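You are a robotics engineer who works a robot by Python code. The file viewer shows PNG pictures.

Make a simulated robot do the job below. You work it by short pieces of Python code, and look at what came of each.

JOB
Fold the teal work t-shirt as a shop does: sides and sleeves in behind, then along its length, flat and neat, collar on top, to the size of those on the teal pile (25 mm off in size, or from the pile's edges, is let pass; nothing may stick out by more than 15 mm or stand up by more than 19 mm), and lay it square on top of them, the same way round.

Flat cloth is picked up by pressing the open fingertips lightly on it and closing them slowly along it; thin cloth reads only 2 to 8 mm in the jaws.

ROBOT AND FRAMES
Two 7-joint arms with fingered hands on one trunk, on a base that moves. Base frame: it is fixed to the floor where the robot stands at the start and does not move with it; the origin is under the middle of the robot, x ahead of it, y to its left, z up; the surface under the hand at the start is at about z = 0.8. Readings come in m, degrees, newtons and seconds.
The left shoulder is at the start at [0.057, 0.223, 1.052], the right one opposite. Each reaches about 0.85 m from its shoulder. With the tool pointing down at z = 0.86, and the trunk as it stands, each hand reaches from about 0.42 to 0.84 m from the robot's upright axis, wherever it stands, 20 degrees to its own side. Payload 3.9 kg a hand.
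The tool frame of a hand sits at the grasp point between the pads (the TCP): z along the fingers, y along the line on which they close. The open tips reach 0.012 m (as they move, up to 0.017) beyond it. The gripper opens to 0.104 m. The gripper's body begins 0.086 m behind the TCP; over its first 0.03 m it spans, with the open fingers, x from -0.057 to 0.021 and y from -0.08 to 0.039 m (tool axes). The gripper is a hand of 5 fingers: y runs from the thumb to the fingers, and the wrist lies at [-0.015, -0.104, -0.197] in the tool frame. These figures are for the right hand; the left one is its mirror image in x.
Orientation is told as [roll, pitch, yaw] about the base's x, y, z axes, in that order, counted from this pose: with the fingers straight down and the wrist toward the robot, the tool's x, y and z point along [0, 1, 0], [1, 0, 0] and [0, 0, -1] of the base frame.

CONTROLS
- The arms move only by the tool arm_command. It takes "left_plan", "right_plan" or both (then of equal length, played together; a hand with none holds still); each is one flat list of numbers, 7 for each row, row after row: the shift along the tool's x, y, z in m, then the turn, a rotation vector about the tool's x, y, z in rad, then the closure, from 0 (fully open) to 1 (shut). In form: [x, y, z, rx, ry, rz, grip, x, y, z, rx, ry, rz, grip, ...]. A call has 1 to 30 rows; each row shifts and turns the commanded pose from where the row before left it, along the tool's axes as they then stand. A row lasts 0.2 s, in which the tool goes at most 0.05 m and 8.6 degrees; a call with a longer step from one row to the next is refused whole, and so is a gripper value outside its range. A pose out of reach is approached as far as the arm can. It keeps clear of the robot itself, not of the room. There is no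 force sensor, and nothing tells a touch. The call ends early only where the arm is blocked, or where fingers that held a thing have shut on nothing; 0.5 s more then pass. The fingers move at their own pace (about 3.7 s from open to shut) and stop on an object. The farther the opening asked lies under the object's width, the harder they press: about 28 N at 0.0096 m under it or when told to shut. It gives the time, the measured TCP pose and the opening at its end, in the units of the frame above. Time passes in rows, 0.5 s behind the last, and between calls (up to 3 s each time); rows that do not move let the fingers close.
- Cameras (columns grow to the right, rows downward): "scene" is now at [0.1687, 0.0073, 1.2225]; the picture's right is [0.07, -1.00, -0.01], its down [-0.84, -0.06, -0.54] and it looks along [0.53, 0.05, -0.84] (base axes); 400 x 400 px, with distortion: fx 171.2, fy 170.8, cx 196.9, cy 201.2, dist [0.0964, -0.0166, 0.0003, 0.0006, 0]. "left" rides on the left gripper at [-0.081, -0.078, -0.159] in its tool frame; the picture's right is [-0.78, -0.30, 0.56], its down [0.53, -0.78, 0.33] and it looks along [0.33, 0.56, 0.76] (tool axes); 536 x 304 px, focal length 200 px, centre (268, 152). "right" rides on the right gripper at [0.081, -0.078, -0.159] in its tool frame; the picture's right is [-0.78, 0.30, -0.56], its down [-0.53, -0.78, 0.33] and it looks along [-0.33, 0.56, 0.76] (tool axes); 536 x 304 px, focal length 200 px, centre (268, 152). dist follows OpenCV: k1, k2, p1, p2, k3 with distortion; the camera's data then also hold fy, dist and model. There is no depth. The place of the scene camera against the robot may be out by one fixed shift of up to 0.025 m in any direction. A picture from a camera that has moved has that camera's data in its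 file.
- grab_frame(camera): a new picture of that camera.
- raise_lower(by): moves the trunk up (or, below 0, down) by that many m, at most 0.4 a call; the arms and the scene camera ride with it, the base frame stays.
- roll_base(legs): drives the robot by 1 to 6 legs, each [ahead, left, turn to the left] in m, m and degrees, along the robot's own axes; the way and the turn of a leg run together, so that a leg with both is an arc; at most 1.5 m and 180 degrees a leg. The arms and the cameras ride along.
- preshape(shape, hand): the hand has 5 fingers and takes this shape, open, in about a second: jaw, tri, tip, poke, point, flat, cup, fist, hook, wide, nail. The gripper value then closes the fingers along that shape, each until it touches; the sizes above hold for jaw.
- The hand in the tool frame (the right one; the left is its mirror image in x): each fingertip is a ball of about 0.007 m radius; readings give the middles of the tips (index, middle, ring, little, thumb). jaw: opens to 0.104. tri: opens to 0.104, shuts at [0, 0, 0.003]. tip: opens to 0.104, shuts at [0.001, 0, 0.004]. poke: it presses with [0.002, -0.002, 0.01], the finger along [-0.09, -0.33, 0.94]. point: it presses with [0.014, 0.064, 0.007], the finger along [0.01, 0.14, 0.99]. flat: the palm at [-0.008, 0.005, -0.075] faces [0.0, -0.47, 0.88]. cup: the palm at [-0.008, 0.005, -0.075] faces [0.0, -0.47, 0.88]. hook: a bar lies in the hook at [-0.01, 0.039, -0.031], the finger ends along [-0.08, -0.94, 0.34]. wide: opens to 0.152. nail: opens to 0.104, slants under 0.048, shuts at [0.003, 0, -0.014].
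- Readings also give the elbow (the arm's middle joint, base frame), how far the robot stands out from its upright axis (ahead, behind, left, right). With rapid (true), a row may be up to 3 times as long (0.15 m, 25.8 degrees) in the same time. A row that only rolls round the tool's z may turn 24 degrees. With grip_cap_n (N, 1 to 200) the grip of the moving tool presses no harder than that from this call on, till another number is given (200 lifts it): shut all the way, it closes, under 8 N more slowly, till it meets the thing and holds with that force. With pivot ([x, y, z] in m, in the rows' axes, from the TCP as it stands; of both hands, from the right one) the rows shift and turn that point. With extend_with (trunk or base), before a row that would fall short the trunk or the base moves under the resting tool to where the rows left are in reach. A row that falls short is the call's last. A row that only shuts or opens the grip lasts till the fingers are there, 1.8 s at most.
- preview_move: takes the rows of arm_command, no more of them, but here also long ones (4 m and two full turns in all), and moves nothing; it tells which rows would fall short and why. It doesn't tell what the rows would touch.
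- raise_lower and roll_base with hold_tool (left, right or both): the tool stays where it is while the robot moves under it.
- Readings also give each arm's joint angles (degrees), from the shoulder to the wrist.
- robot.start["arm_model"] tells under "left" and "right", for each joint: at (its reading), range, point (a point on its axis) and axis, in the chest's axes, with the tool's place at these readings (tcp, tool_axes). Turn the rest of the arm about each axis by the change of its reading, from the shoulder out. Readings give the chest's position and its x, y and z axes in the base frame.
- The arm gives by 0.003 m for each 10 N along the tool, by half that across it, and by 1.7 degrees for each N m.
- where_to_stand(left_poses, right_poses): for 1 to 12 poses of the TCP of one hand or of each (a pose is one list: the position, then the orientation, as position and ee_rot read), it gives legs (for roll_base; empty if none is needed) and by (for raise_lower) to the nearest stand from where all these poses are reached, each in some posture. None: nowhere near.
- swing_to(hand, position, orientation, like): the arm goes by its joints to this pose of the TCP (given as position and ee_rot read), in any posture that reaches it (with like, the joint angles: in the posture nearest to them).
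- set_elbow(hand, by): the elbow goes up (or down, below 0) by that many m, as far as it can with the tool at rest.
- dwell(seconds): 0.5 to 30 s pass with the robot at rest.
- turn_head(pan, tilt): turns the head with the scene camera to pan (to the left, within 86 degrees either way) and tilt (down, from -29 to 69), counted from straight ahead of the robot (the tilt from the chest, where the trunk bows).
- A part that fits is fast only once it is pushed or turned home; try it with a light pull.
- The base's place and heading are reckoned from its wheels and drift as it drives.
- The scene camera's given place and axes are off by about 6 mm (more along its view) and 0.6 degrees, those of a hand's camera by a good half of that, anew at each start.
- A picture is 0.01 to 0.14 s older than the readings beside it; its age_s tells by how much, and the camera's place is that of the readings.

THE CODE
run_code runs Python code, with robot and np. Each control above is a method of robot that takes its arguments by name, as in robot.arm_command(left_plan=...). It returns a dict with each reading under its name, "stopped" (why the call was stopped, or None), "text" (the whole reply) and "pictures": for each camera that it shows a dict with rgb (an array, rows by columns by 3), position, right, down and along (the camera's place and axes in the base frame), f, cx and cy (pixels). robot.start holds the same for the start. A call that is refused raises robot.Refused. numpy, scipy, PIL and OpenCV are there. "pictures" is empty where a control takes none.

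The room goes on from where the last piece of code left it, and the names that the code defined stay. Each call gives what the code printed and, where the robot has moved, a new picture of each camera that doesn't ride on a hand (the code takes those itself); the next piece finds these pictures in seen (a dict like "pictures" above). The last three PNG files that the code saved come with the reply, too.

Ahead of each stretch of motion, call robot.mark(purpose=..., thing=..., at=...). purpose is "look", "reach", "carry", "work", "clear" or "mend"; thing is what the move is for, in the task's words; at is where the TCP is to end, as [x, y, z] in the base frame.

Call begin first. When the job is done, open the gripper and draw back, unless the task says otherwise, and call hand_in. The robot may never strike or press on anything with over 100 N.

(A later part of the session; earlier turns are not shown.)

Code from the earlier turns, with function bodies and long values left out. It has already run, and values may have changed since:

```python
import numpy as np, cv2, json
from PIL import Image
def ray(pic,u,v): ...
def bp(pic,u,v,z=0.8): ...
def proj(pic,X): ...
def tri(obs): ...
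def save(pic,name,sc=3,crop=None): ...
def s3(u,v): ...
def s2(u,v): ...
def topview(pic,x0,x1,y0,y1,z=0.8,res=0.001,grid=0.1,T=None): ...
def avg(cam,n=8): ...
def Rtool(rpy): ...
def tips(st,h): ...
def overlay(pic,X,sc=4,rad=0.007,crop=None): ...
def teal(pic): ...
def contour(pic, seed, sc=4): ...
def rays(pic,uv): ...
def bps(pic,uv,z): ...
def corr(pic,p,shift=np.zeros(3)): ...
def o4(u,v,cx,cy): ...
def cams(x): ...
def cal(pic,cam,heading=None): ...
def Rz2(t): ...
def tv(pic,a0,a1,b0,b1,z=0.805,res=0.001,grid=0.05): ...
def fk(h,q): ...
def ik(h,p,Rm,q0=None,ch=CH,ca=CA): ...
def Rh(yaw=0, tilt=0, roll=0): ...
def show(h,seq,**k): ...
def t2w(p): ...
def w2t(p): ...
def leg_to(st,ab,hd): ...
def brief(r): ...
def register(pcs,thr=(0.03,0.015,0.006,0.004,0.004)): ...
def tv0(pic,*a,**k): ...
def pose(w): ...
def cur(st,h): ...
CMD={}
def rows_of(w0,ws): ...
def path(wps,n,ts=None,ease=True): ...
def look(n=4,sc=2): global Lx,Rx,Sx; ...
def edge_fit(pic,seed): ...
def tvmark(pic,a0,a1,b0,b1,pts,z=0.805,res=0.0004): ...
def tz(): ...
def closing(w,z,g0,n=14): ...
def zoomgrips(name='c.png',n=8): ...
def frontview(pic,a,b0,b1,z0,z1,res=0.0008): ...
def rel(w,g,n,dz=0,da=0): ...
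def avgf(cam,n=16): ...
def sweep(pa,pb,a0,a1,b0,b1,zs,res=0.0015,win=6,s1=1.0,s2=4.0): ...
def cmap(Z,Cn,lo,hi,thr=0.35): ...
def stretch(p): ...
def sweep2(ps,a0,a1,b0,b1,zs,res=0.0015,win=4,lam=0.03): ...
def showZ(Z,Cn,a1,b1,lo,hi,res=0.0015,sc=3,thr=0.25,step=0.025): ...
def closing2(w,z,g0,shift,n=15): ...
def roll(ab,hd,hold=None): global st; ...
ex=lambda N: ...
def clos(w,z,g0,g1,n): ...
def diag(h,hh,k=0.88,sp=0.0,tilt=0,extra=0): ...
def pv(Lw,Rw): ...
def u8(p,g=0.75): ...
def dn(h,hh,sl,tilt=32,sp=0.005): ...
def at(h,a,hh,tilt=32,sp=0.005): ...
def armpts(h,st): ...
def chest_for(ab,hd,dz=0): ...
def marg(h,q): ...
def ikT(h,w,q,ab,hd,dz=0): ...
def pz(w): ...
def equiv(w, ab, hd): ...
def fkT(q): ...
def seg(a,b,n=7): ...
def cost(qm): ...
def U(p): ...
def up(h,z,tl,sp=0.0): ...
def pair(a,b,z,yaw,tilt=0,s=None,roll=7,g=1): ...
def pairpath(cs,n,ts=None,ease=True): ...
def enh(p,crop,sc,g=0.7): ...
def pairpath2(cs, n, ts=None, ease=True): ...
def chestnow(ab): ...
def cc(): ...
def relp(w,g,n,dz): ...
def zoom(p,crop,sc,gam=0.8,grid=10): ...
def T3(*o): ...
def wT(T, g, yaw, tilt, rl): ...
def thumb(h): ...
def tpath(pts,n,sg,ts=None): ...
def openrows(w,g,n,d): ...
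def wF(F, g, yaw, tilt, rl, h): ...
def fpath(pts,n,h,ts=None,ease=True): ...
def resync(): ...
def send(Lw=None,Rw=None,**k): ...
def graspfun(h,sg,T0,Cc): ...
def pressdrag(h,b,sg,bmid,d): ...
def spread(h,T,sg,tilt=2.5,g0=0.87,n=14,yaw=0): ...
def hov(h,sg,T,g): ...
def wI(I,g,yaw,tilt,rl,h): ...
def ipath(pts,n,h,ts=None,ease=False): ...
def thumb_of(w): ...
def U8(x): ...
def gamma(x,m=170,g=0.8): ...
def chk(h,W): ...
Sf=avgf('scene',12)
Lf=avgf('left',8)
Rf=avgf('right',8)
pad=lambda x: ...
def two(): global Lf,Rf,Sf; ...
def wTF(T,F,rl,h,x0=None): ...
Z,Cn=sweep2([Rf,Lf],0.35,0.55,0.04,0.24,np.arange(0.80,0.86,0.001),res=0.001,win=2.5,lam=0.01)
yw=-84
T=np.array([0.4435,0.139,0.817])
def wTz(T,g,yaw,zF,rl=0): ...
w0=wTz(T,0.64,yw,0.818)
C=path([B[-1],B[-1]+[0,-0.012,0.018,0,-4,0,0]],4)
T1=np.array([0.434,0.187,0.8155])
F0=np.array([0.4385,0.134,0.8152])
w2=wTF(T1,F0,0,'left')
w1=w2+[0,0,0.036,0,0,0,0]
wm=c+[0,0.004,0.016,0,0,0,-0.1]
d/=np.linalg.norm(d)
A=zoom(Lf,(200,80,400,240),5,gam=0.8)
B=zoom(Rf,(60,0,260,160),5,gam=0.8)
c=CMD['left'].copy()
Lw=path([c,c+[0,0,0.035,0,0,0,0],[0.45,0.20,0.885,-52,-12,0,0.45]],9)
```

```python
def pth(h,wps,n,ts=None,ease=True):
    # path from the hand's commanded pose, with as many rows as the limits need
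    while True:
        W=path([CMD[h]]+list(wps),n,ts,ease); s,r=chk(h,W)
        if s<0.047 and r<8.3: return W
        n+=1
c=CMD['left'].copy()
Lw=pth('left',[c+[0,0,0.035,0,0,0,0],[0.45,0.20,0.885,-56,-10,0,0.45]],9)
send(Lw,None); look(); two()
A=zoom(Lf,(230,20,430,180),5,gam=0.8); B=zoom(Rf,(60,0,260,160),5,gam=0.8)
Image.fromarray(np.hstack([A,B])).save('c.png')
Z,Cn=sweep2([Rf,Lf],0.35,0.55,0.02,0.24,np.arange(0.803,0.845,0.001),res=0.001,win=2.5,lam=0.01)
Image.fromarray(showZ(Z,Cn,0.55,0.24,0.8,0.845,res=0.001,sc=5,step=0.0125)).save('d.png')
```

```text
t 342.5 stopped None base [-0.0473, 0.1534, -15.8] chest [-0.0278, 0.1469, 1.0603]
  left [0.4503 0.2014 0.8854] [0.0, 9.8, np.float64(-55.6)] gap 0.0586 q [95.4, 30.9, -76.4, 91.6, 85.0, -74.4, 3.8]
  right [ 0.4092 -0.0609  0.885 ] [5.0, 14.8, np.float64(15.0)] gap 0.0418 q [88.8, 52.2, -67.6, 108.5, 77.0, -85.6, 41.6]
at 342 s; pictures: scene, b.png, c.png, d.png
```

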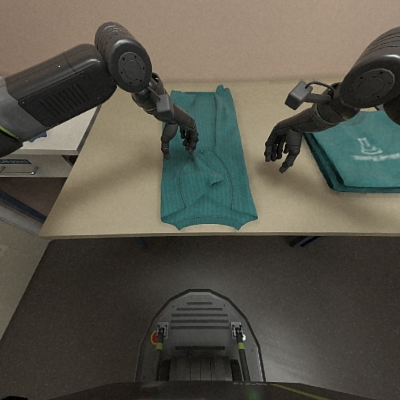

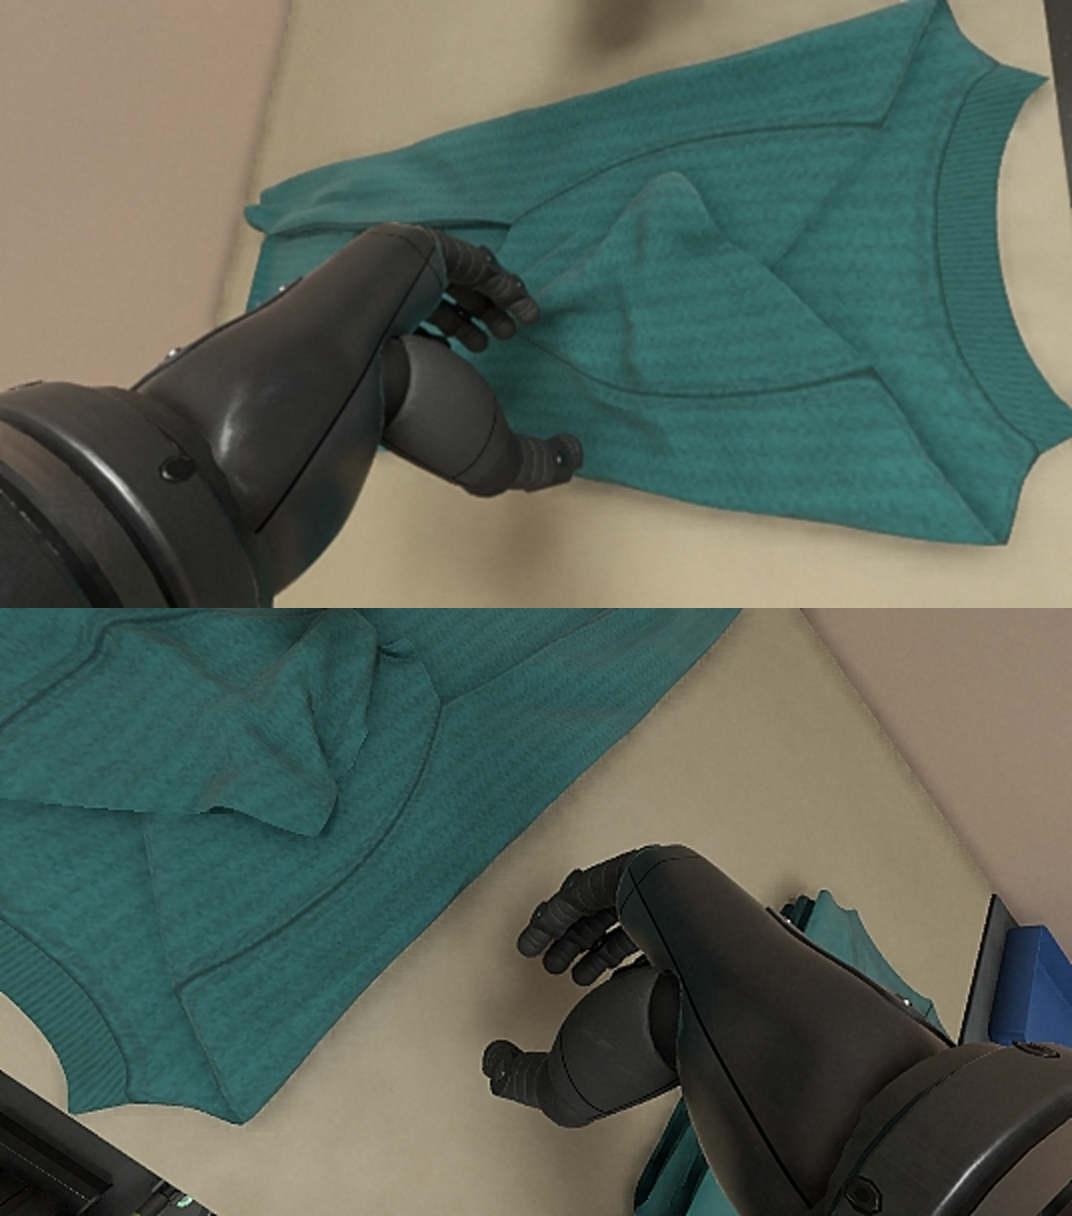

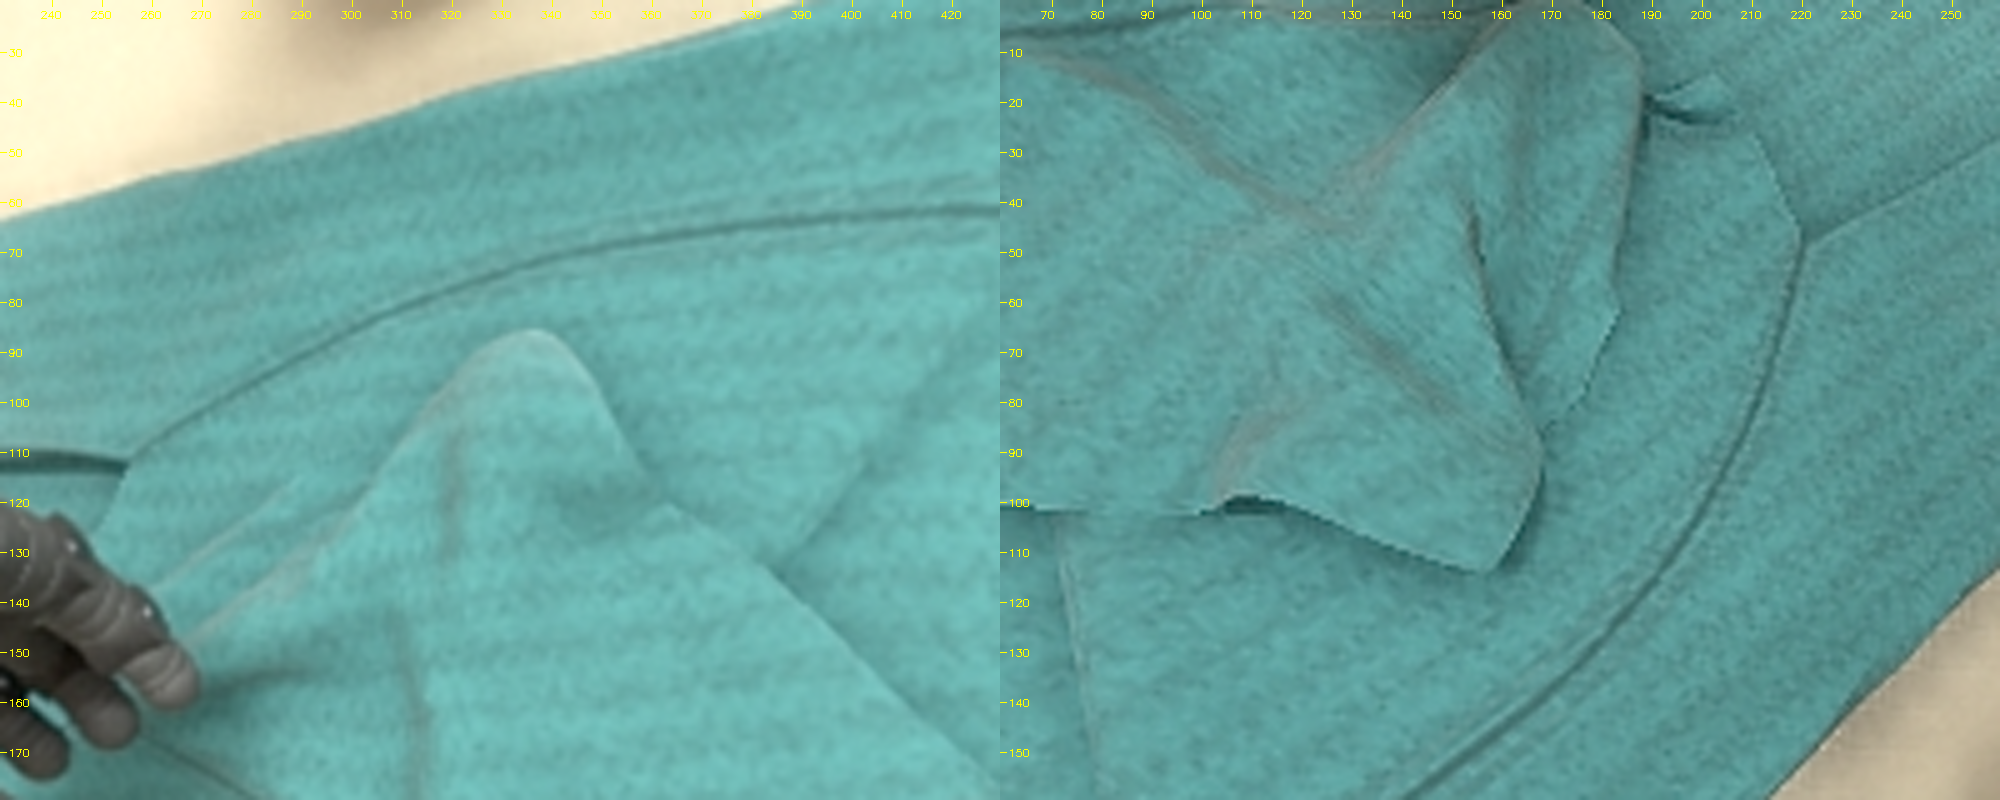

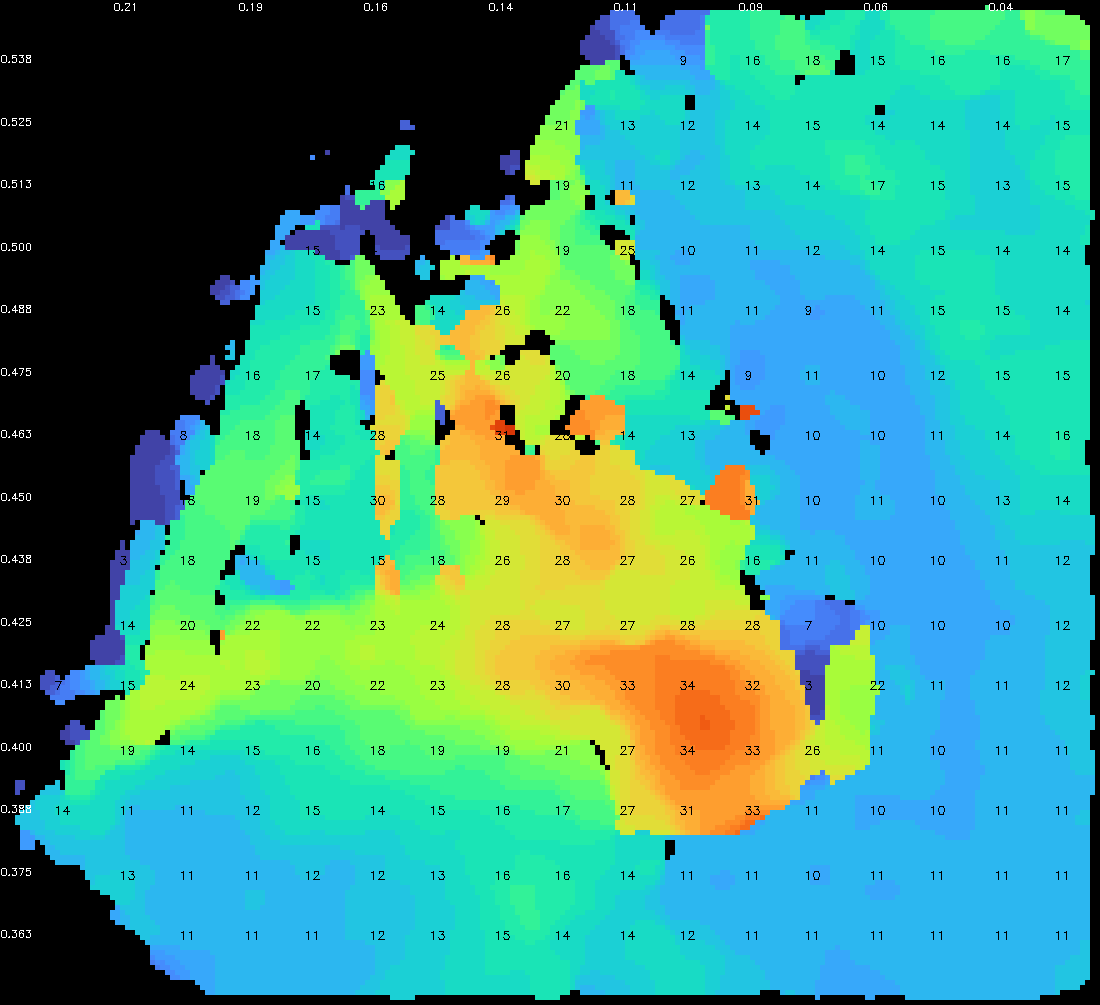

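```python
ims=[gamma(tv(p,0.24,0.98,-0.06,0.36,z=0.81,res=0.0008),m=160,g=0.9) for p in(Sf,Rf,Lf)]
Image.fromarray(np.hstack(ims)).save('c.png')
Image.fromarray(zoom(Sf,(140,75,270,235),7,gam=0.9)).save('d.png')
```

```text
at 342 s; pictures: c.png, d.png
```

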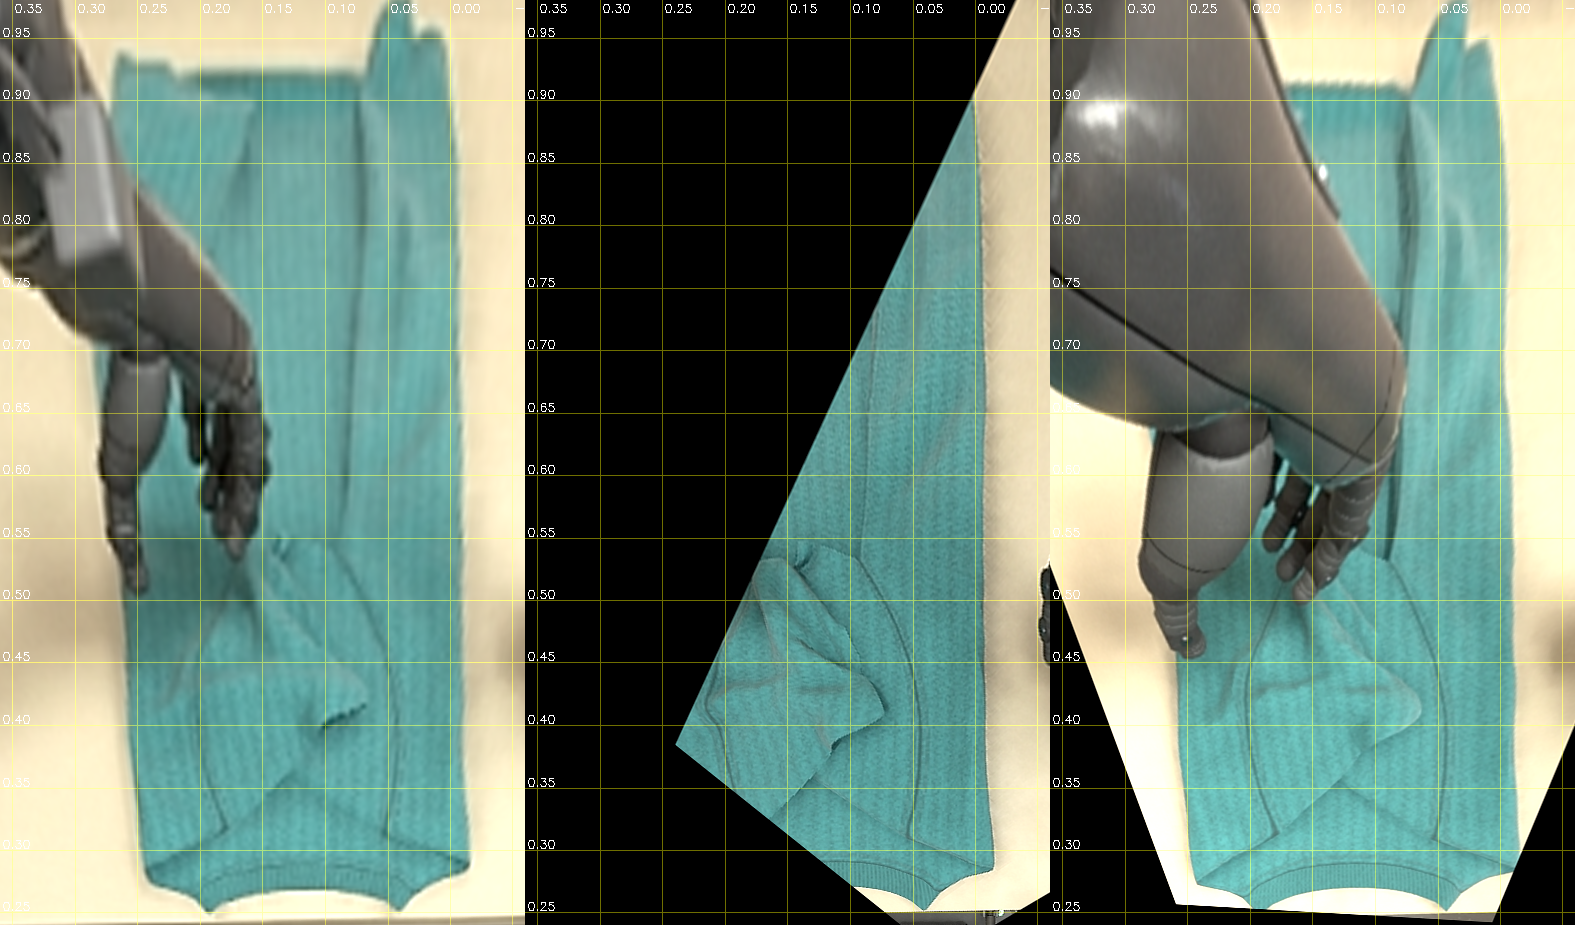

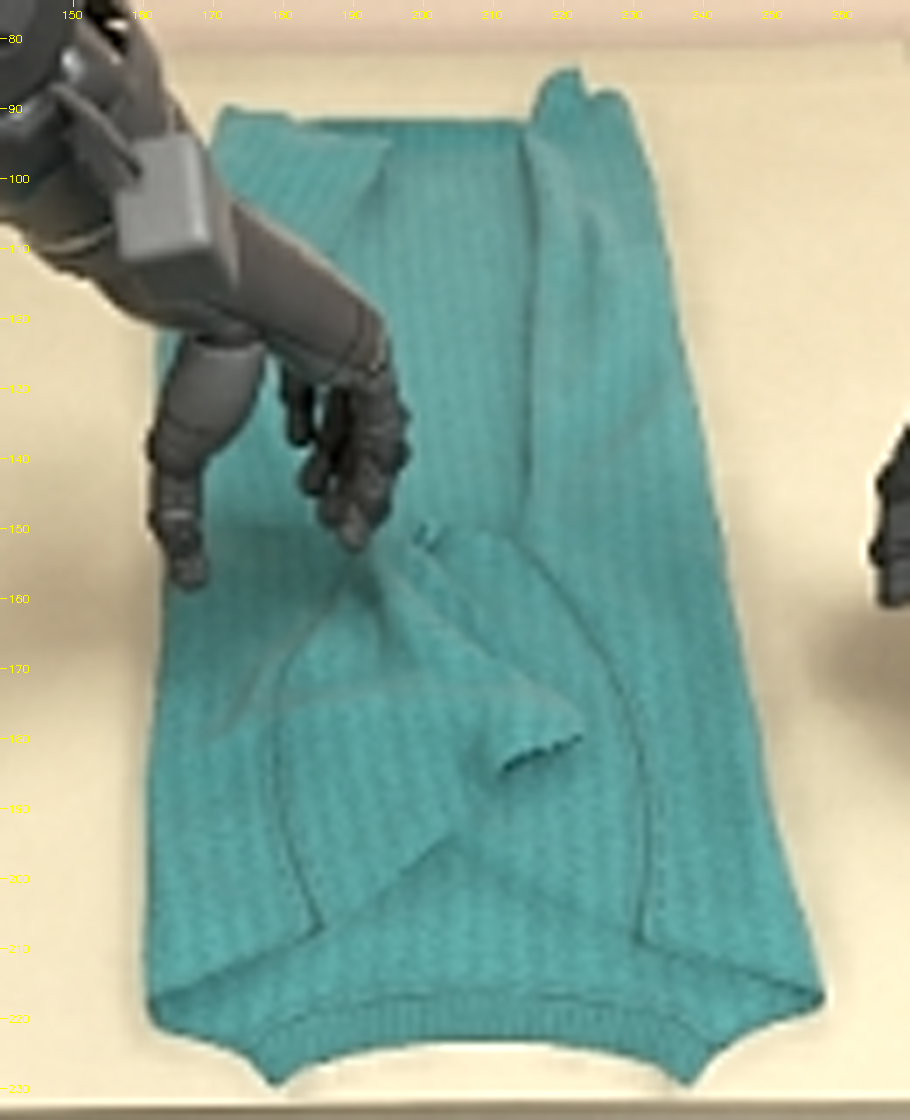

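```python
yw=-58; T=np.array([0.409,0.116,0.8225])
w0=wTz(T,0.56,yw,0.8195)
A=pth('left',[w0+[0,0.004,0.034,0,0,0,0],w0],9,ts=[0,0.62,1])
def wTz2(T,g,yaw,zF,rl=0):
    L=0.119-0.104*g; tl=np.degrees(np.arcsin(np.clip((zF-T[2]+0.0015)/max(L,0.03),-0.5,0.5))); return wT(T,g,yaw,tl,rl)
B=np.array([wTz2(T,g,yw,np.interp(g,[0.56,0.8,1],[0.8195,0.8195,0.821])) for g in np.linspace(0.56,1,11)[1:]]); B=np.vstack([B,B[-1:],B[-1:],B[-1:]])
C=path([B[-1],B[-1]+[0,0.012,0.035,0,0,0,0]],5)
Lw=np.vstack([A,B,C]); print(len(Lw),chk('left',Lw),pv(Lw,None))
for y_ in(-95,-110,-125):
    W=np.vstack([path([CMD['left'],[0.42,0.30,0.92,(y_-58)/2,0,0,1],[0.43,0.41,0.825,y_,0,0,1]],16)]); print(y_,pv(W,None)[:200])
robot.mark(purpose='mend',thing='end of the left sleeve of the teal t-shirt',at=t2w(B[-1][:3]).tolist())
send(Lw,None); look(); tz(); two()
A=zoom(Lf,(200,80,400,240),5,gam=0.8); B=zoom(Rf,(60,0,260,160),5,gam=0.8)
Image.fromarray(np.hstack([A,B])).save('c.png')
```

```text
27 (np.float64(0.0283), np.float64(2.31)) every row is in reach
-95 every row is in reach
-110 every row is in reach
-125 every row is in reach
t 348.3 stopped None base [-0.0473, 0.1534, -15.8] chest [-0.0279, 0.1467, 1.06]
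  left [0.4129 0.1229 0.8607] [0.0, 0.1, np.float64(-58.0)] gap 0.005 q [90.5, 28.2, -77.9, 102.2, 74.5, -63.4, 15.6]
  right [ 0.4091 -0.0611  0.885 ] [5.0, 14.8, np.float64(15.0)] gap 0.0418 q [88.9, 52.2, -67.6, 108.5, 77.1, -85.6, 41.6]
left [[0.4132, 0.1083, 0.856], [0.4279, 0.121, 0.8579], [0.439, 0.1331, 0.8598], [0.4541, 0.14, 0.8726], [0.4133, 0.1214, 0.8615]]
right [[0.4321, -0.0481, 0.875], [0.4368, -0.0648, 0.8719], [0.4431, -0.0809, 0.8754], [0.4523, -0.0954, 0.885], [0.3811, -0.0685, 0.8896]]
at 348 s; pictures: scene, a.png, b.png, c.png
```

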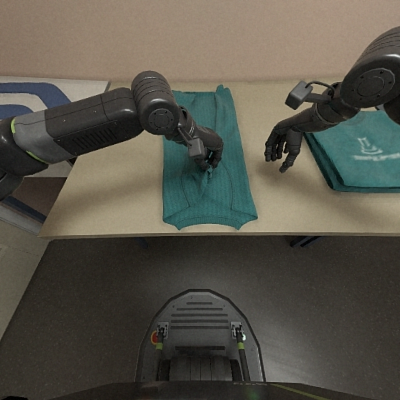

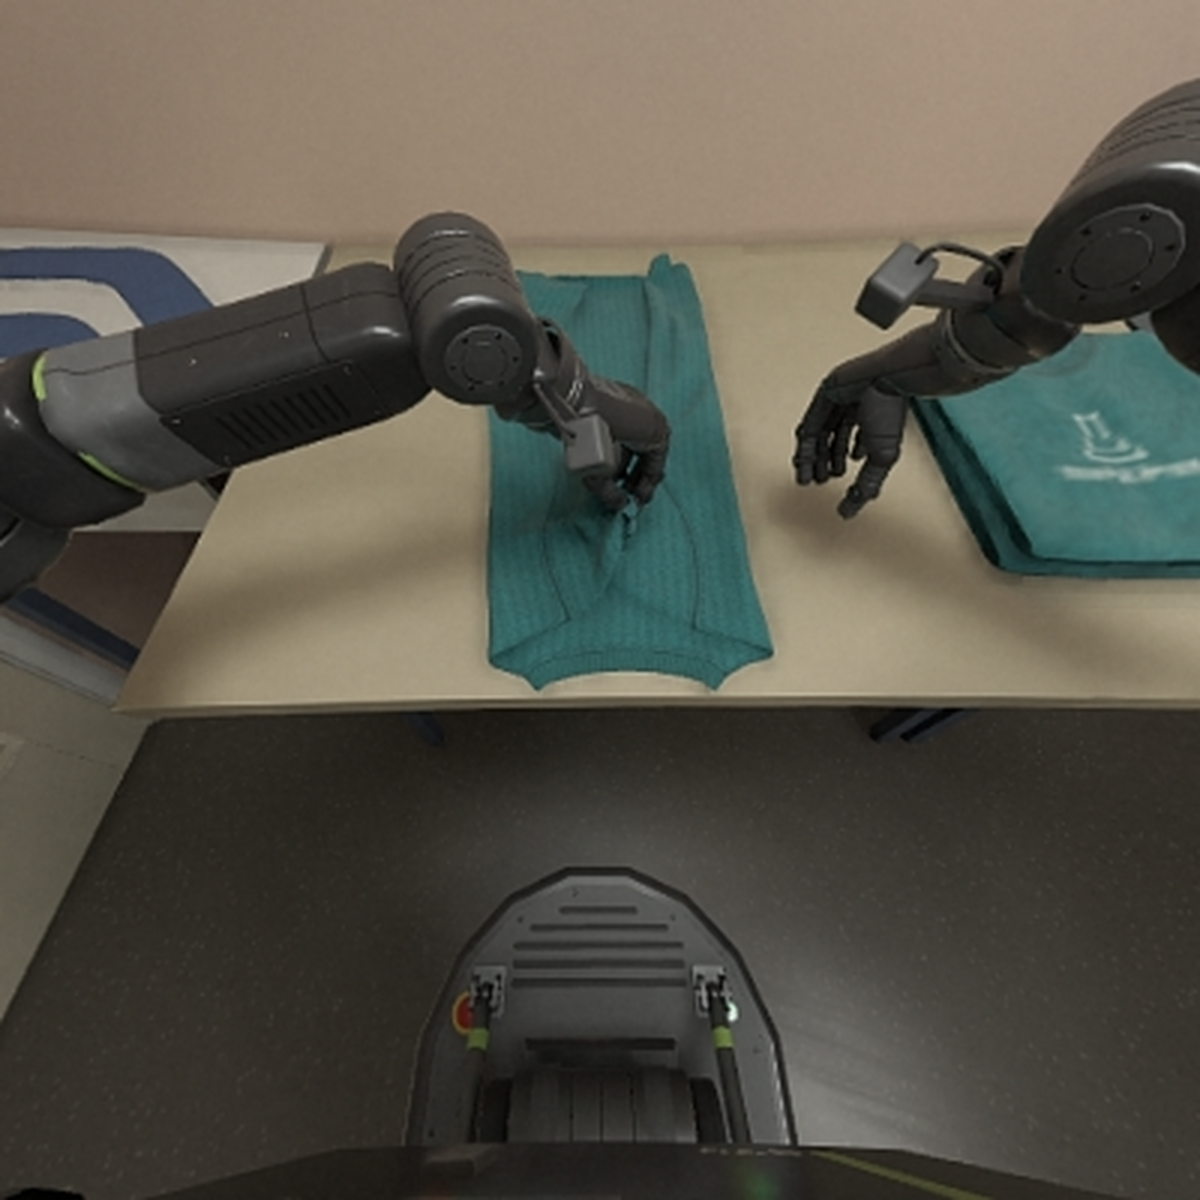

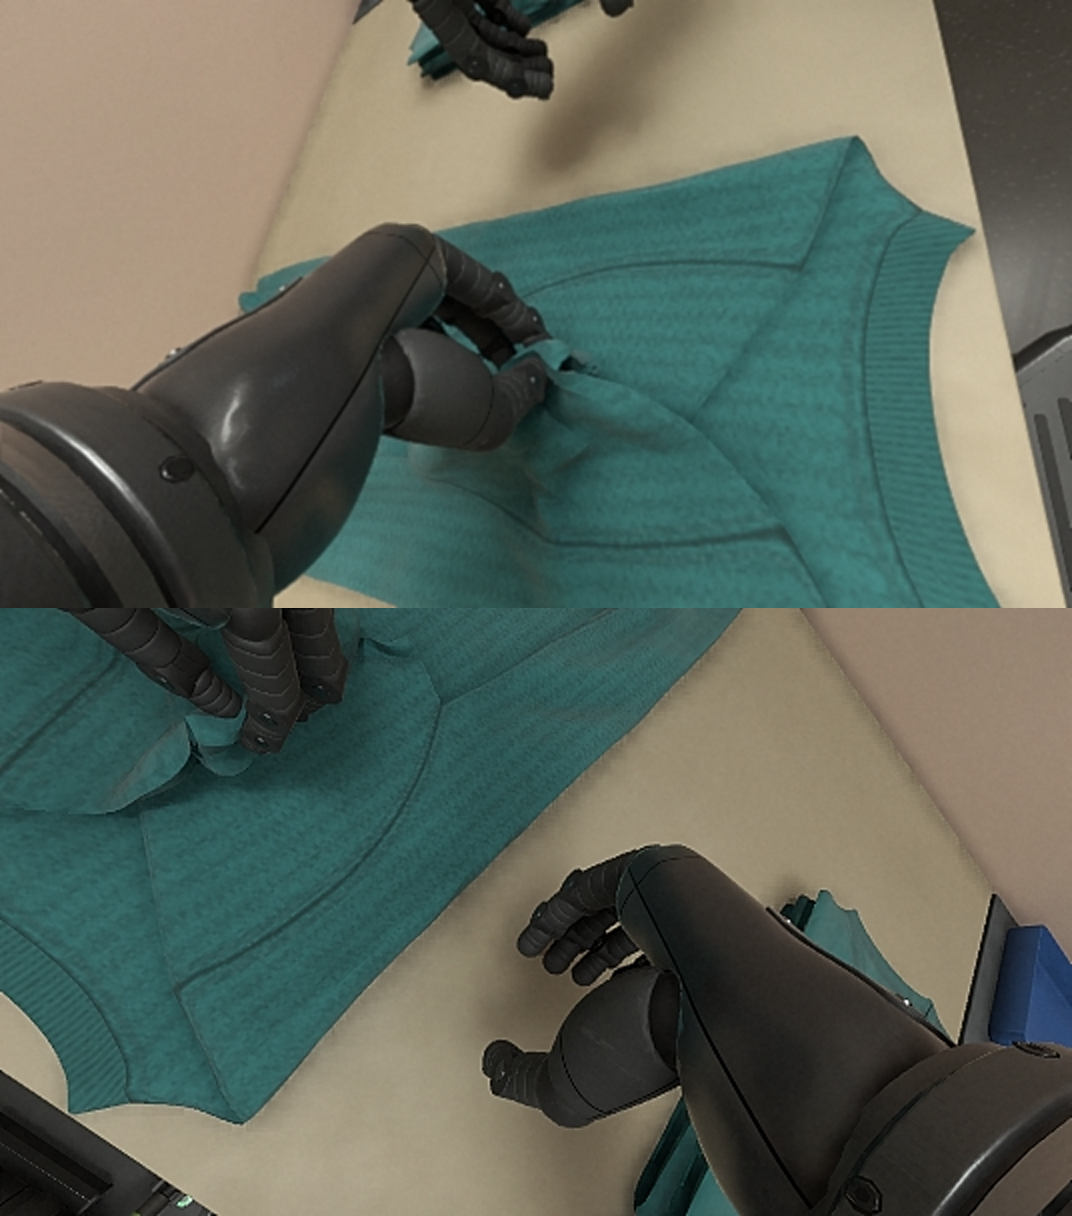

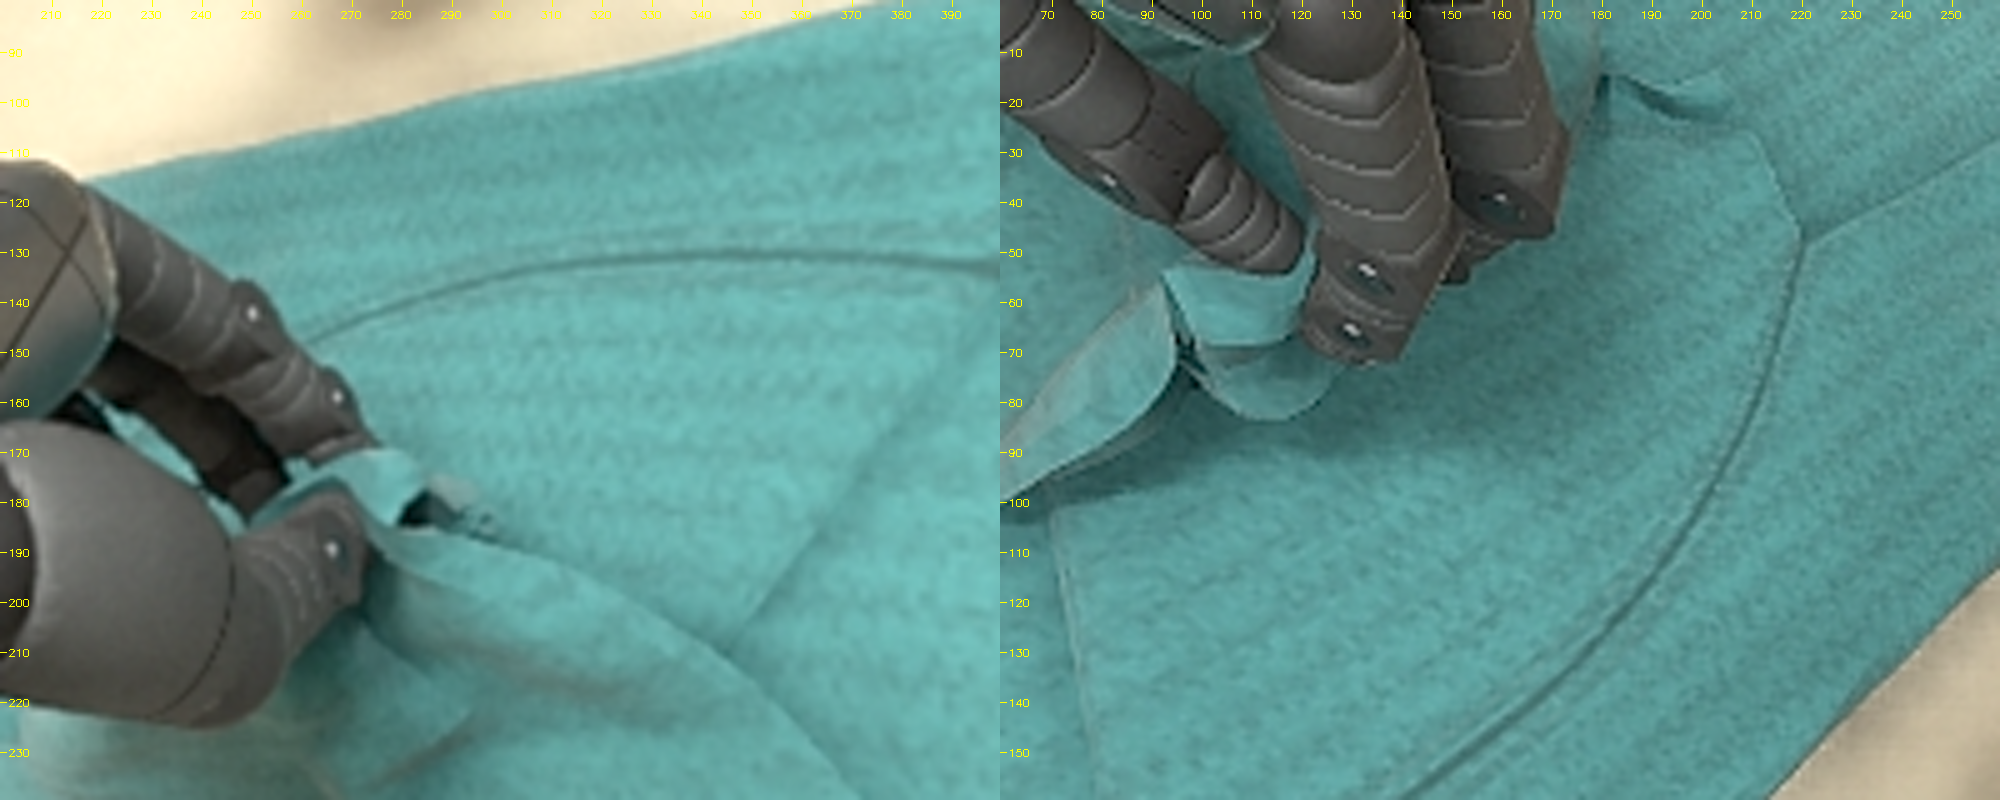

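```python
Lw=pth('left',[[0.413,0.175,0.90,-68,0,0,1],[0.415,0.26,0.925,-84,0,0,1],[0.418,0.34,0.89,-100,0,0,1],[0.422,0.378,0.828,-110,0,0,1]],16)
print(len(Lw),chk('left',Lw),pv(Lw,None))
robot.mark(purpose='mend',thing='left sleeve of the teal t-shirt, laid open to unfold its cuff',at=t2w(Lw[-1][:3]).tolist())
send(Lw,None); look(); tz(); two()
Image.fromarray(zoom(Sf,(100,75,270,235),6,gam=0.9)).save('c.png')
```

```text
16 (np.float64(0.0273), np.float64(4.92)) every row is in reach
t 352.1 stopped None base [-0.0473, 0.1534, -15.8] chest [-0.0283, 0.1478, 1.0612]
  left [0.4218 0.3802 0.8286] [-0.1, -0.2, np.float64(-110.0)] gap 0.0019 q [81.5, 46.5, -65.5, 76.1, 112.4, -93.1, -80.9]
  right [ 0.4089 -0.0603  0.8853] [5.0, 14.8, np.float64(15.0)] gap 0.0418 q [88.7, 52.1, -67.7, 108.5, 76.9, -85.4, 41.6]
left [[0.4105, 0.3709, 0.824], [0.4283, 0.3676, 0.8248], [0.4473, 0.367, 0.8274], [0.4593, 0.361, 0.8409], [0.4209, 0.3789, 0.8294]]
right [[0.4318, -0.0474, 0.8753], [0.4365, -0.064, 0.8722], [0.4428, -0.0802, 0.8757], [0.452, -0.0947, 0.8853], [0.3809, -0.0678, 0.8899]]
at 352 s; pictures: scene, a.png, b.png, c.png
```

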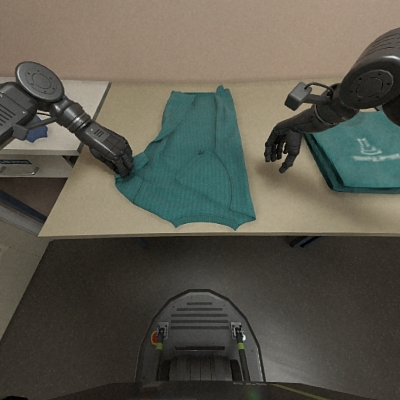

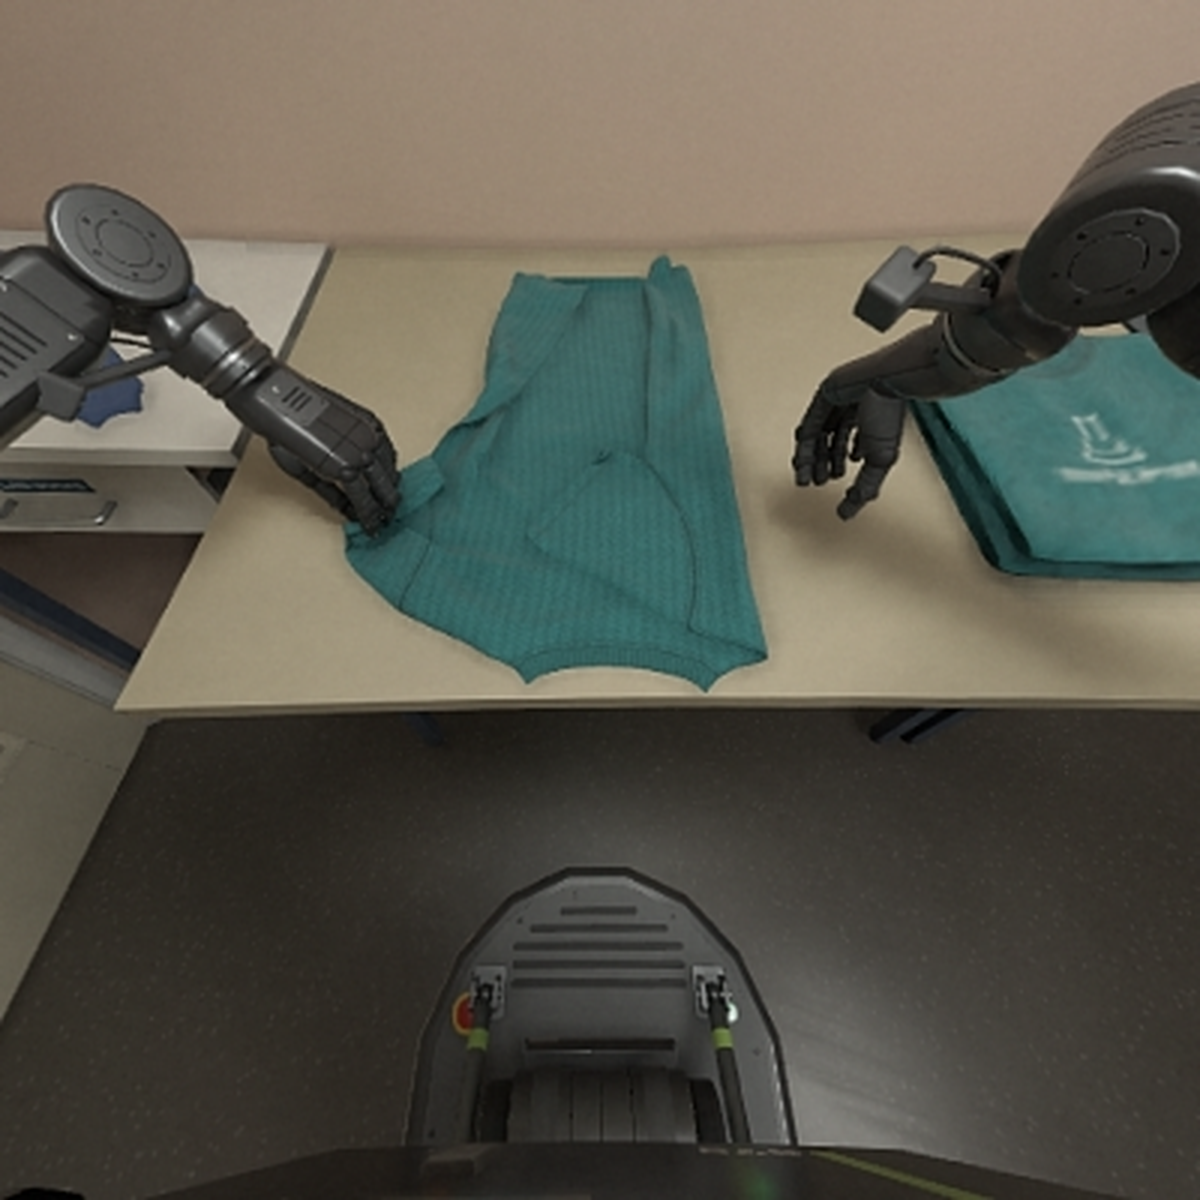

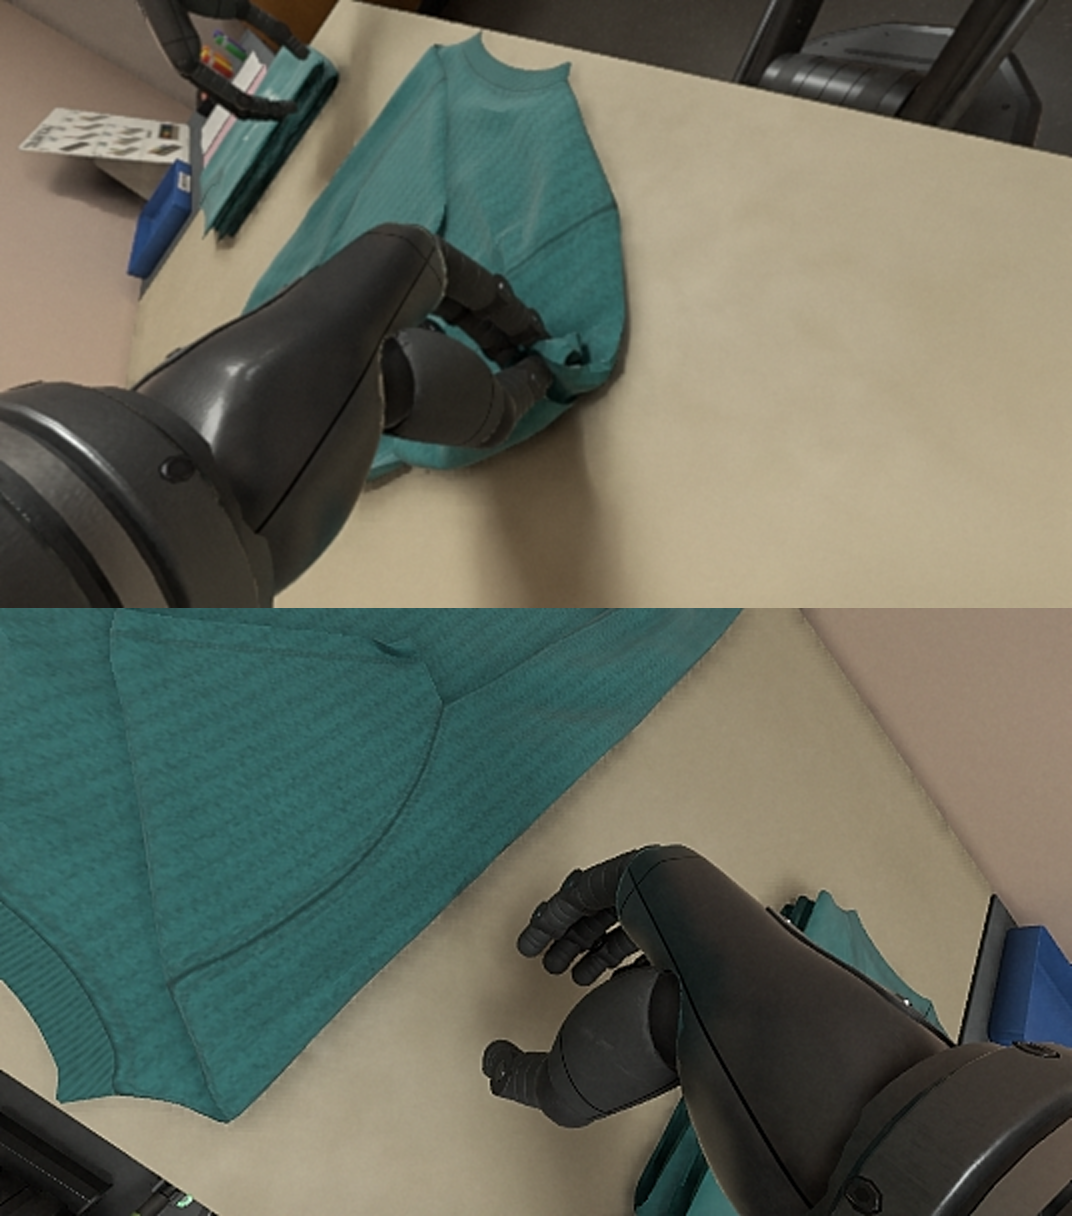

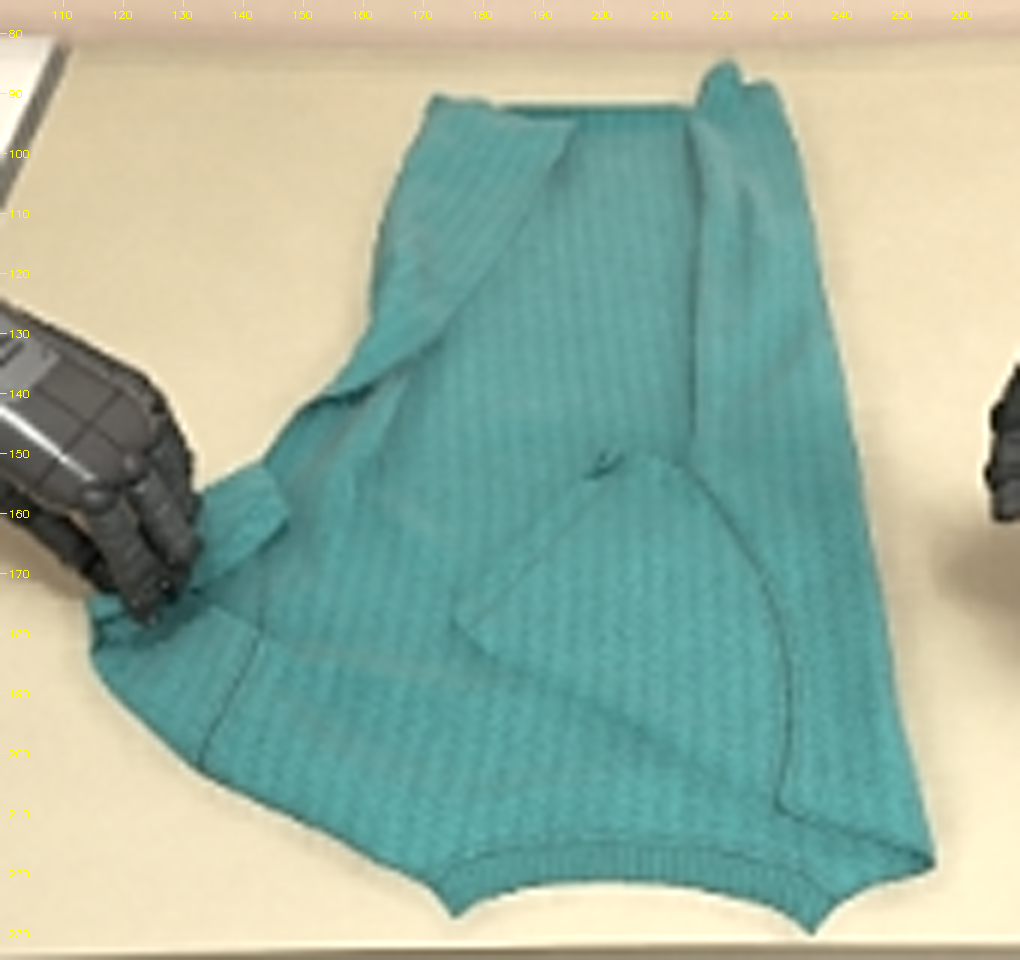

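```python
c=CMD['left'].copy()
A=np.array([c+[0.002*i,0.004*i,0,0,0,0,-0.07*i] for i in range(1,5)])
B=path([A[-1],A[-1]+[0,0.005,0.03,2,0,0,-0.1],[0.45,0.43,0.885,-85,5,0,0.55]],7)
Lw=np.vstack([A,B]); print(chk('left',Lw),pv(Lw,None))
send(Lw,None); look(); two()
ims=[gamma(tv(p,0.28,0.64,0.18,0.52,z=0.81,res=0.0005),m=160,g=0.9) for p in(Sf,Lf)]
Image.fromarray(np.hstack(ims)).save('c.png')
```

```text
(np.float64(0.0139), np.float64(7.45)) every row is in reach
t 355.2 stopped None base [-0.0473, 0.1533, -15.8] chest [-0.0274, 0.1479, 1.0592]
  left [0.45   0.4324 0.8853] [-0.2, -5.1, np.float64(-85.1)] gap 0.0454 q [85.8, 54.5, -63.6, 74.0, 117.0, -85.9, -66.4]
  right [ 0.4091 -0.06    0.8853] [5.0, 14.8, np.float64(15.0)] gap 0.0418 q [89.0, 52.1, -67.5, 108.5, 77.1, -85.7, 41.7]
at 355 s; pictures: scene, a.png, b.png, c.png
```

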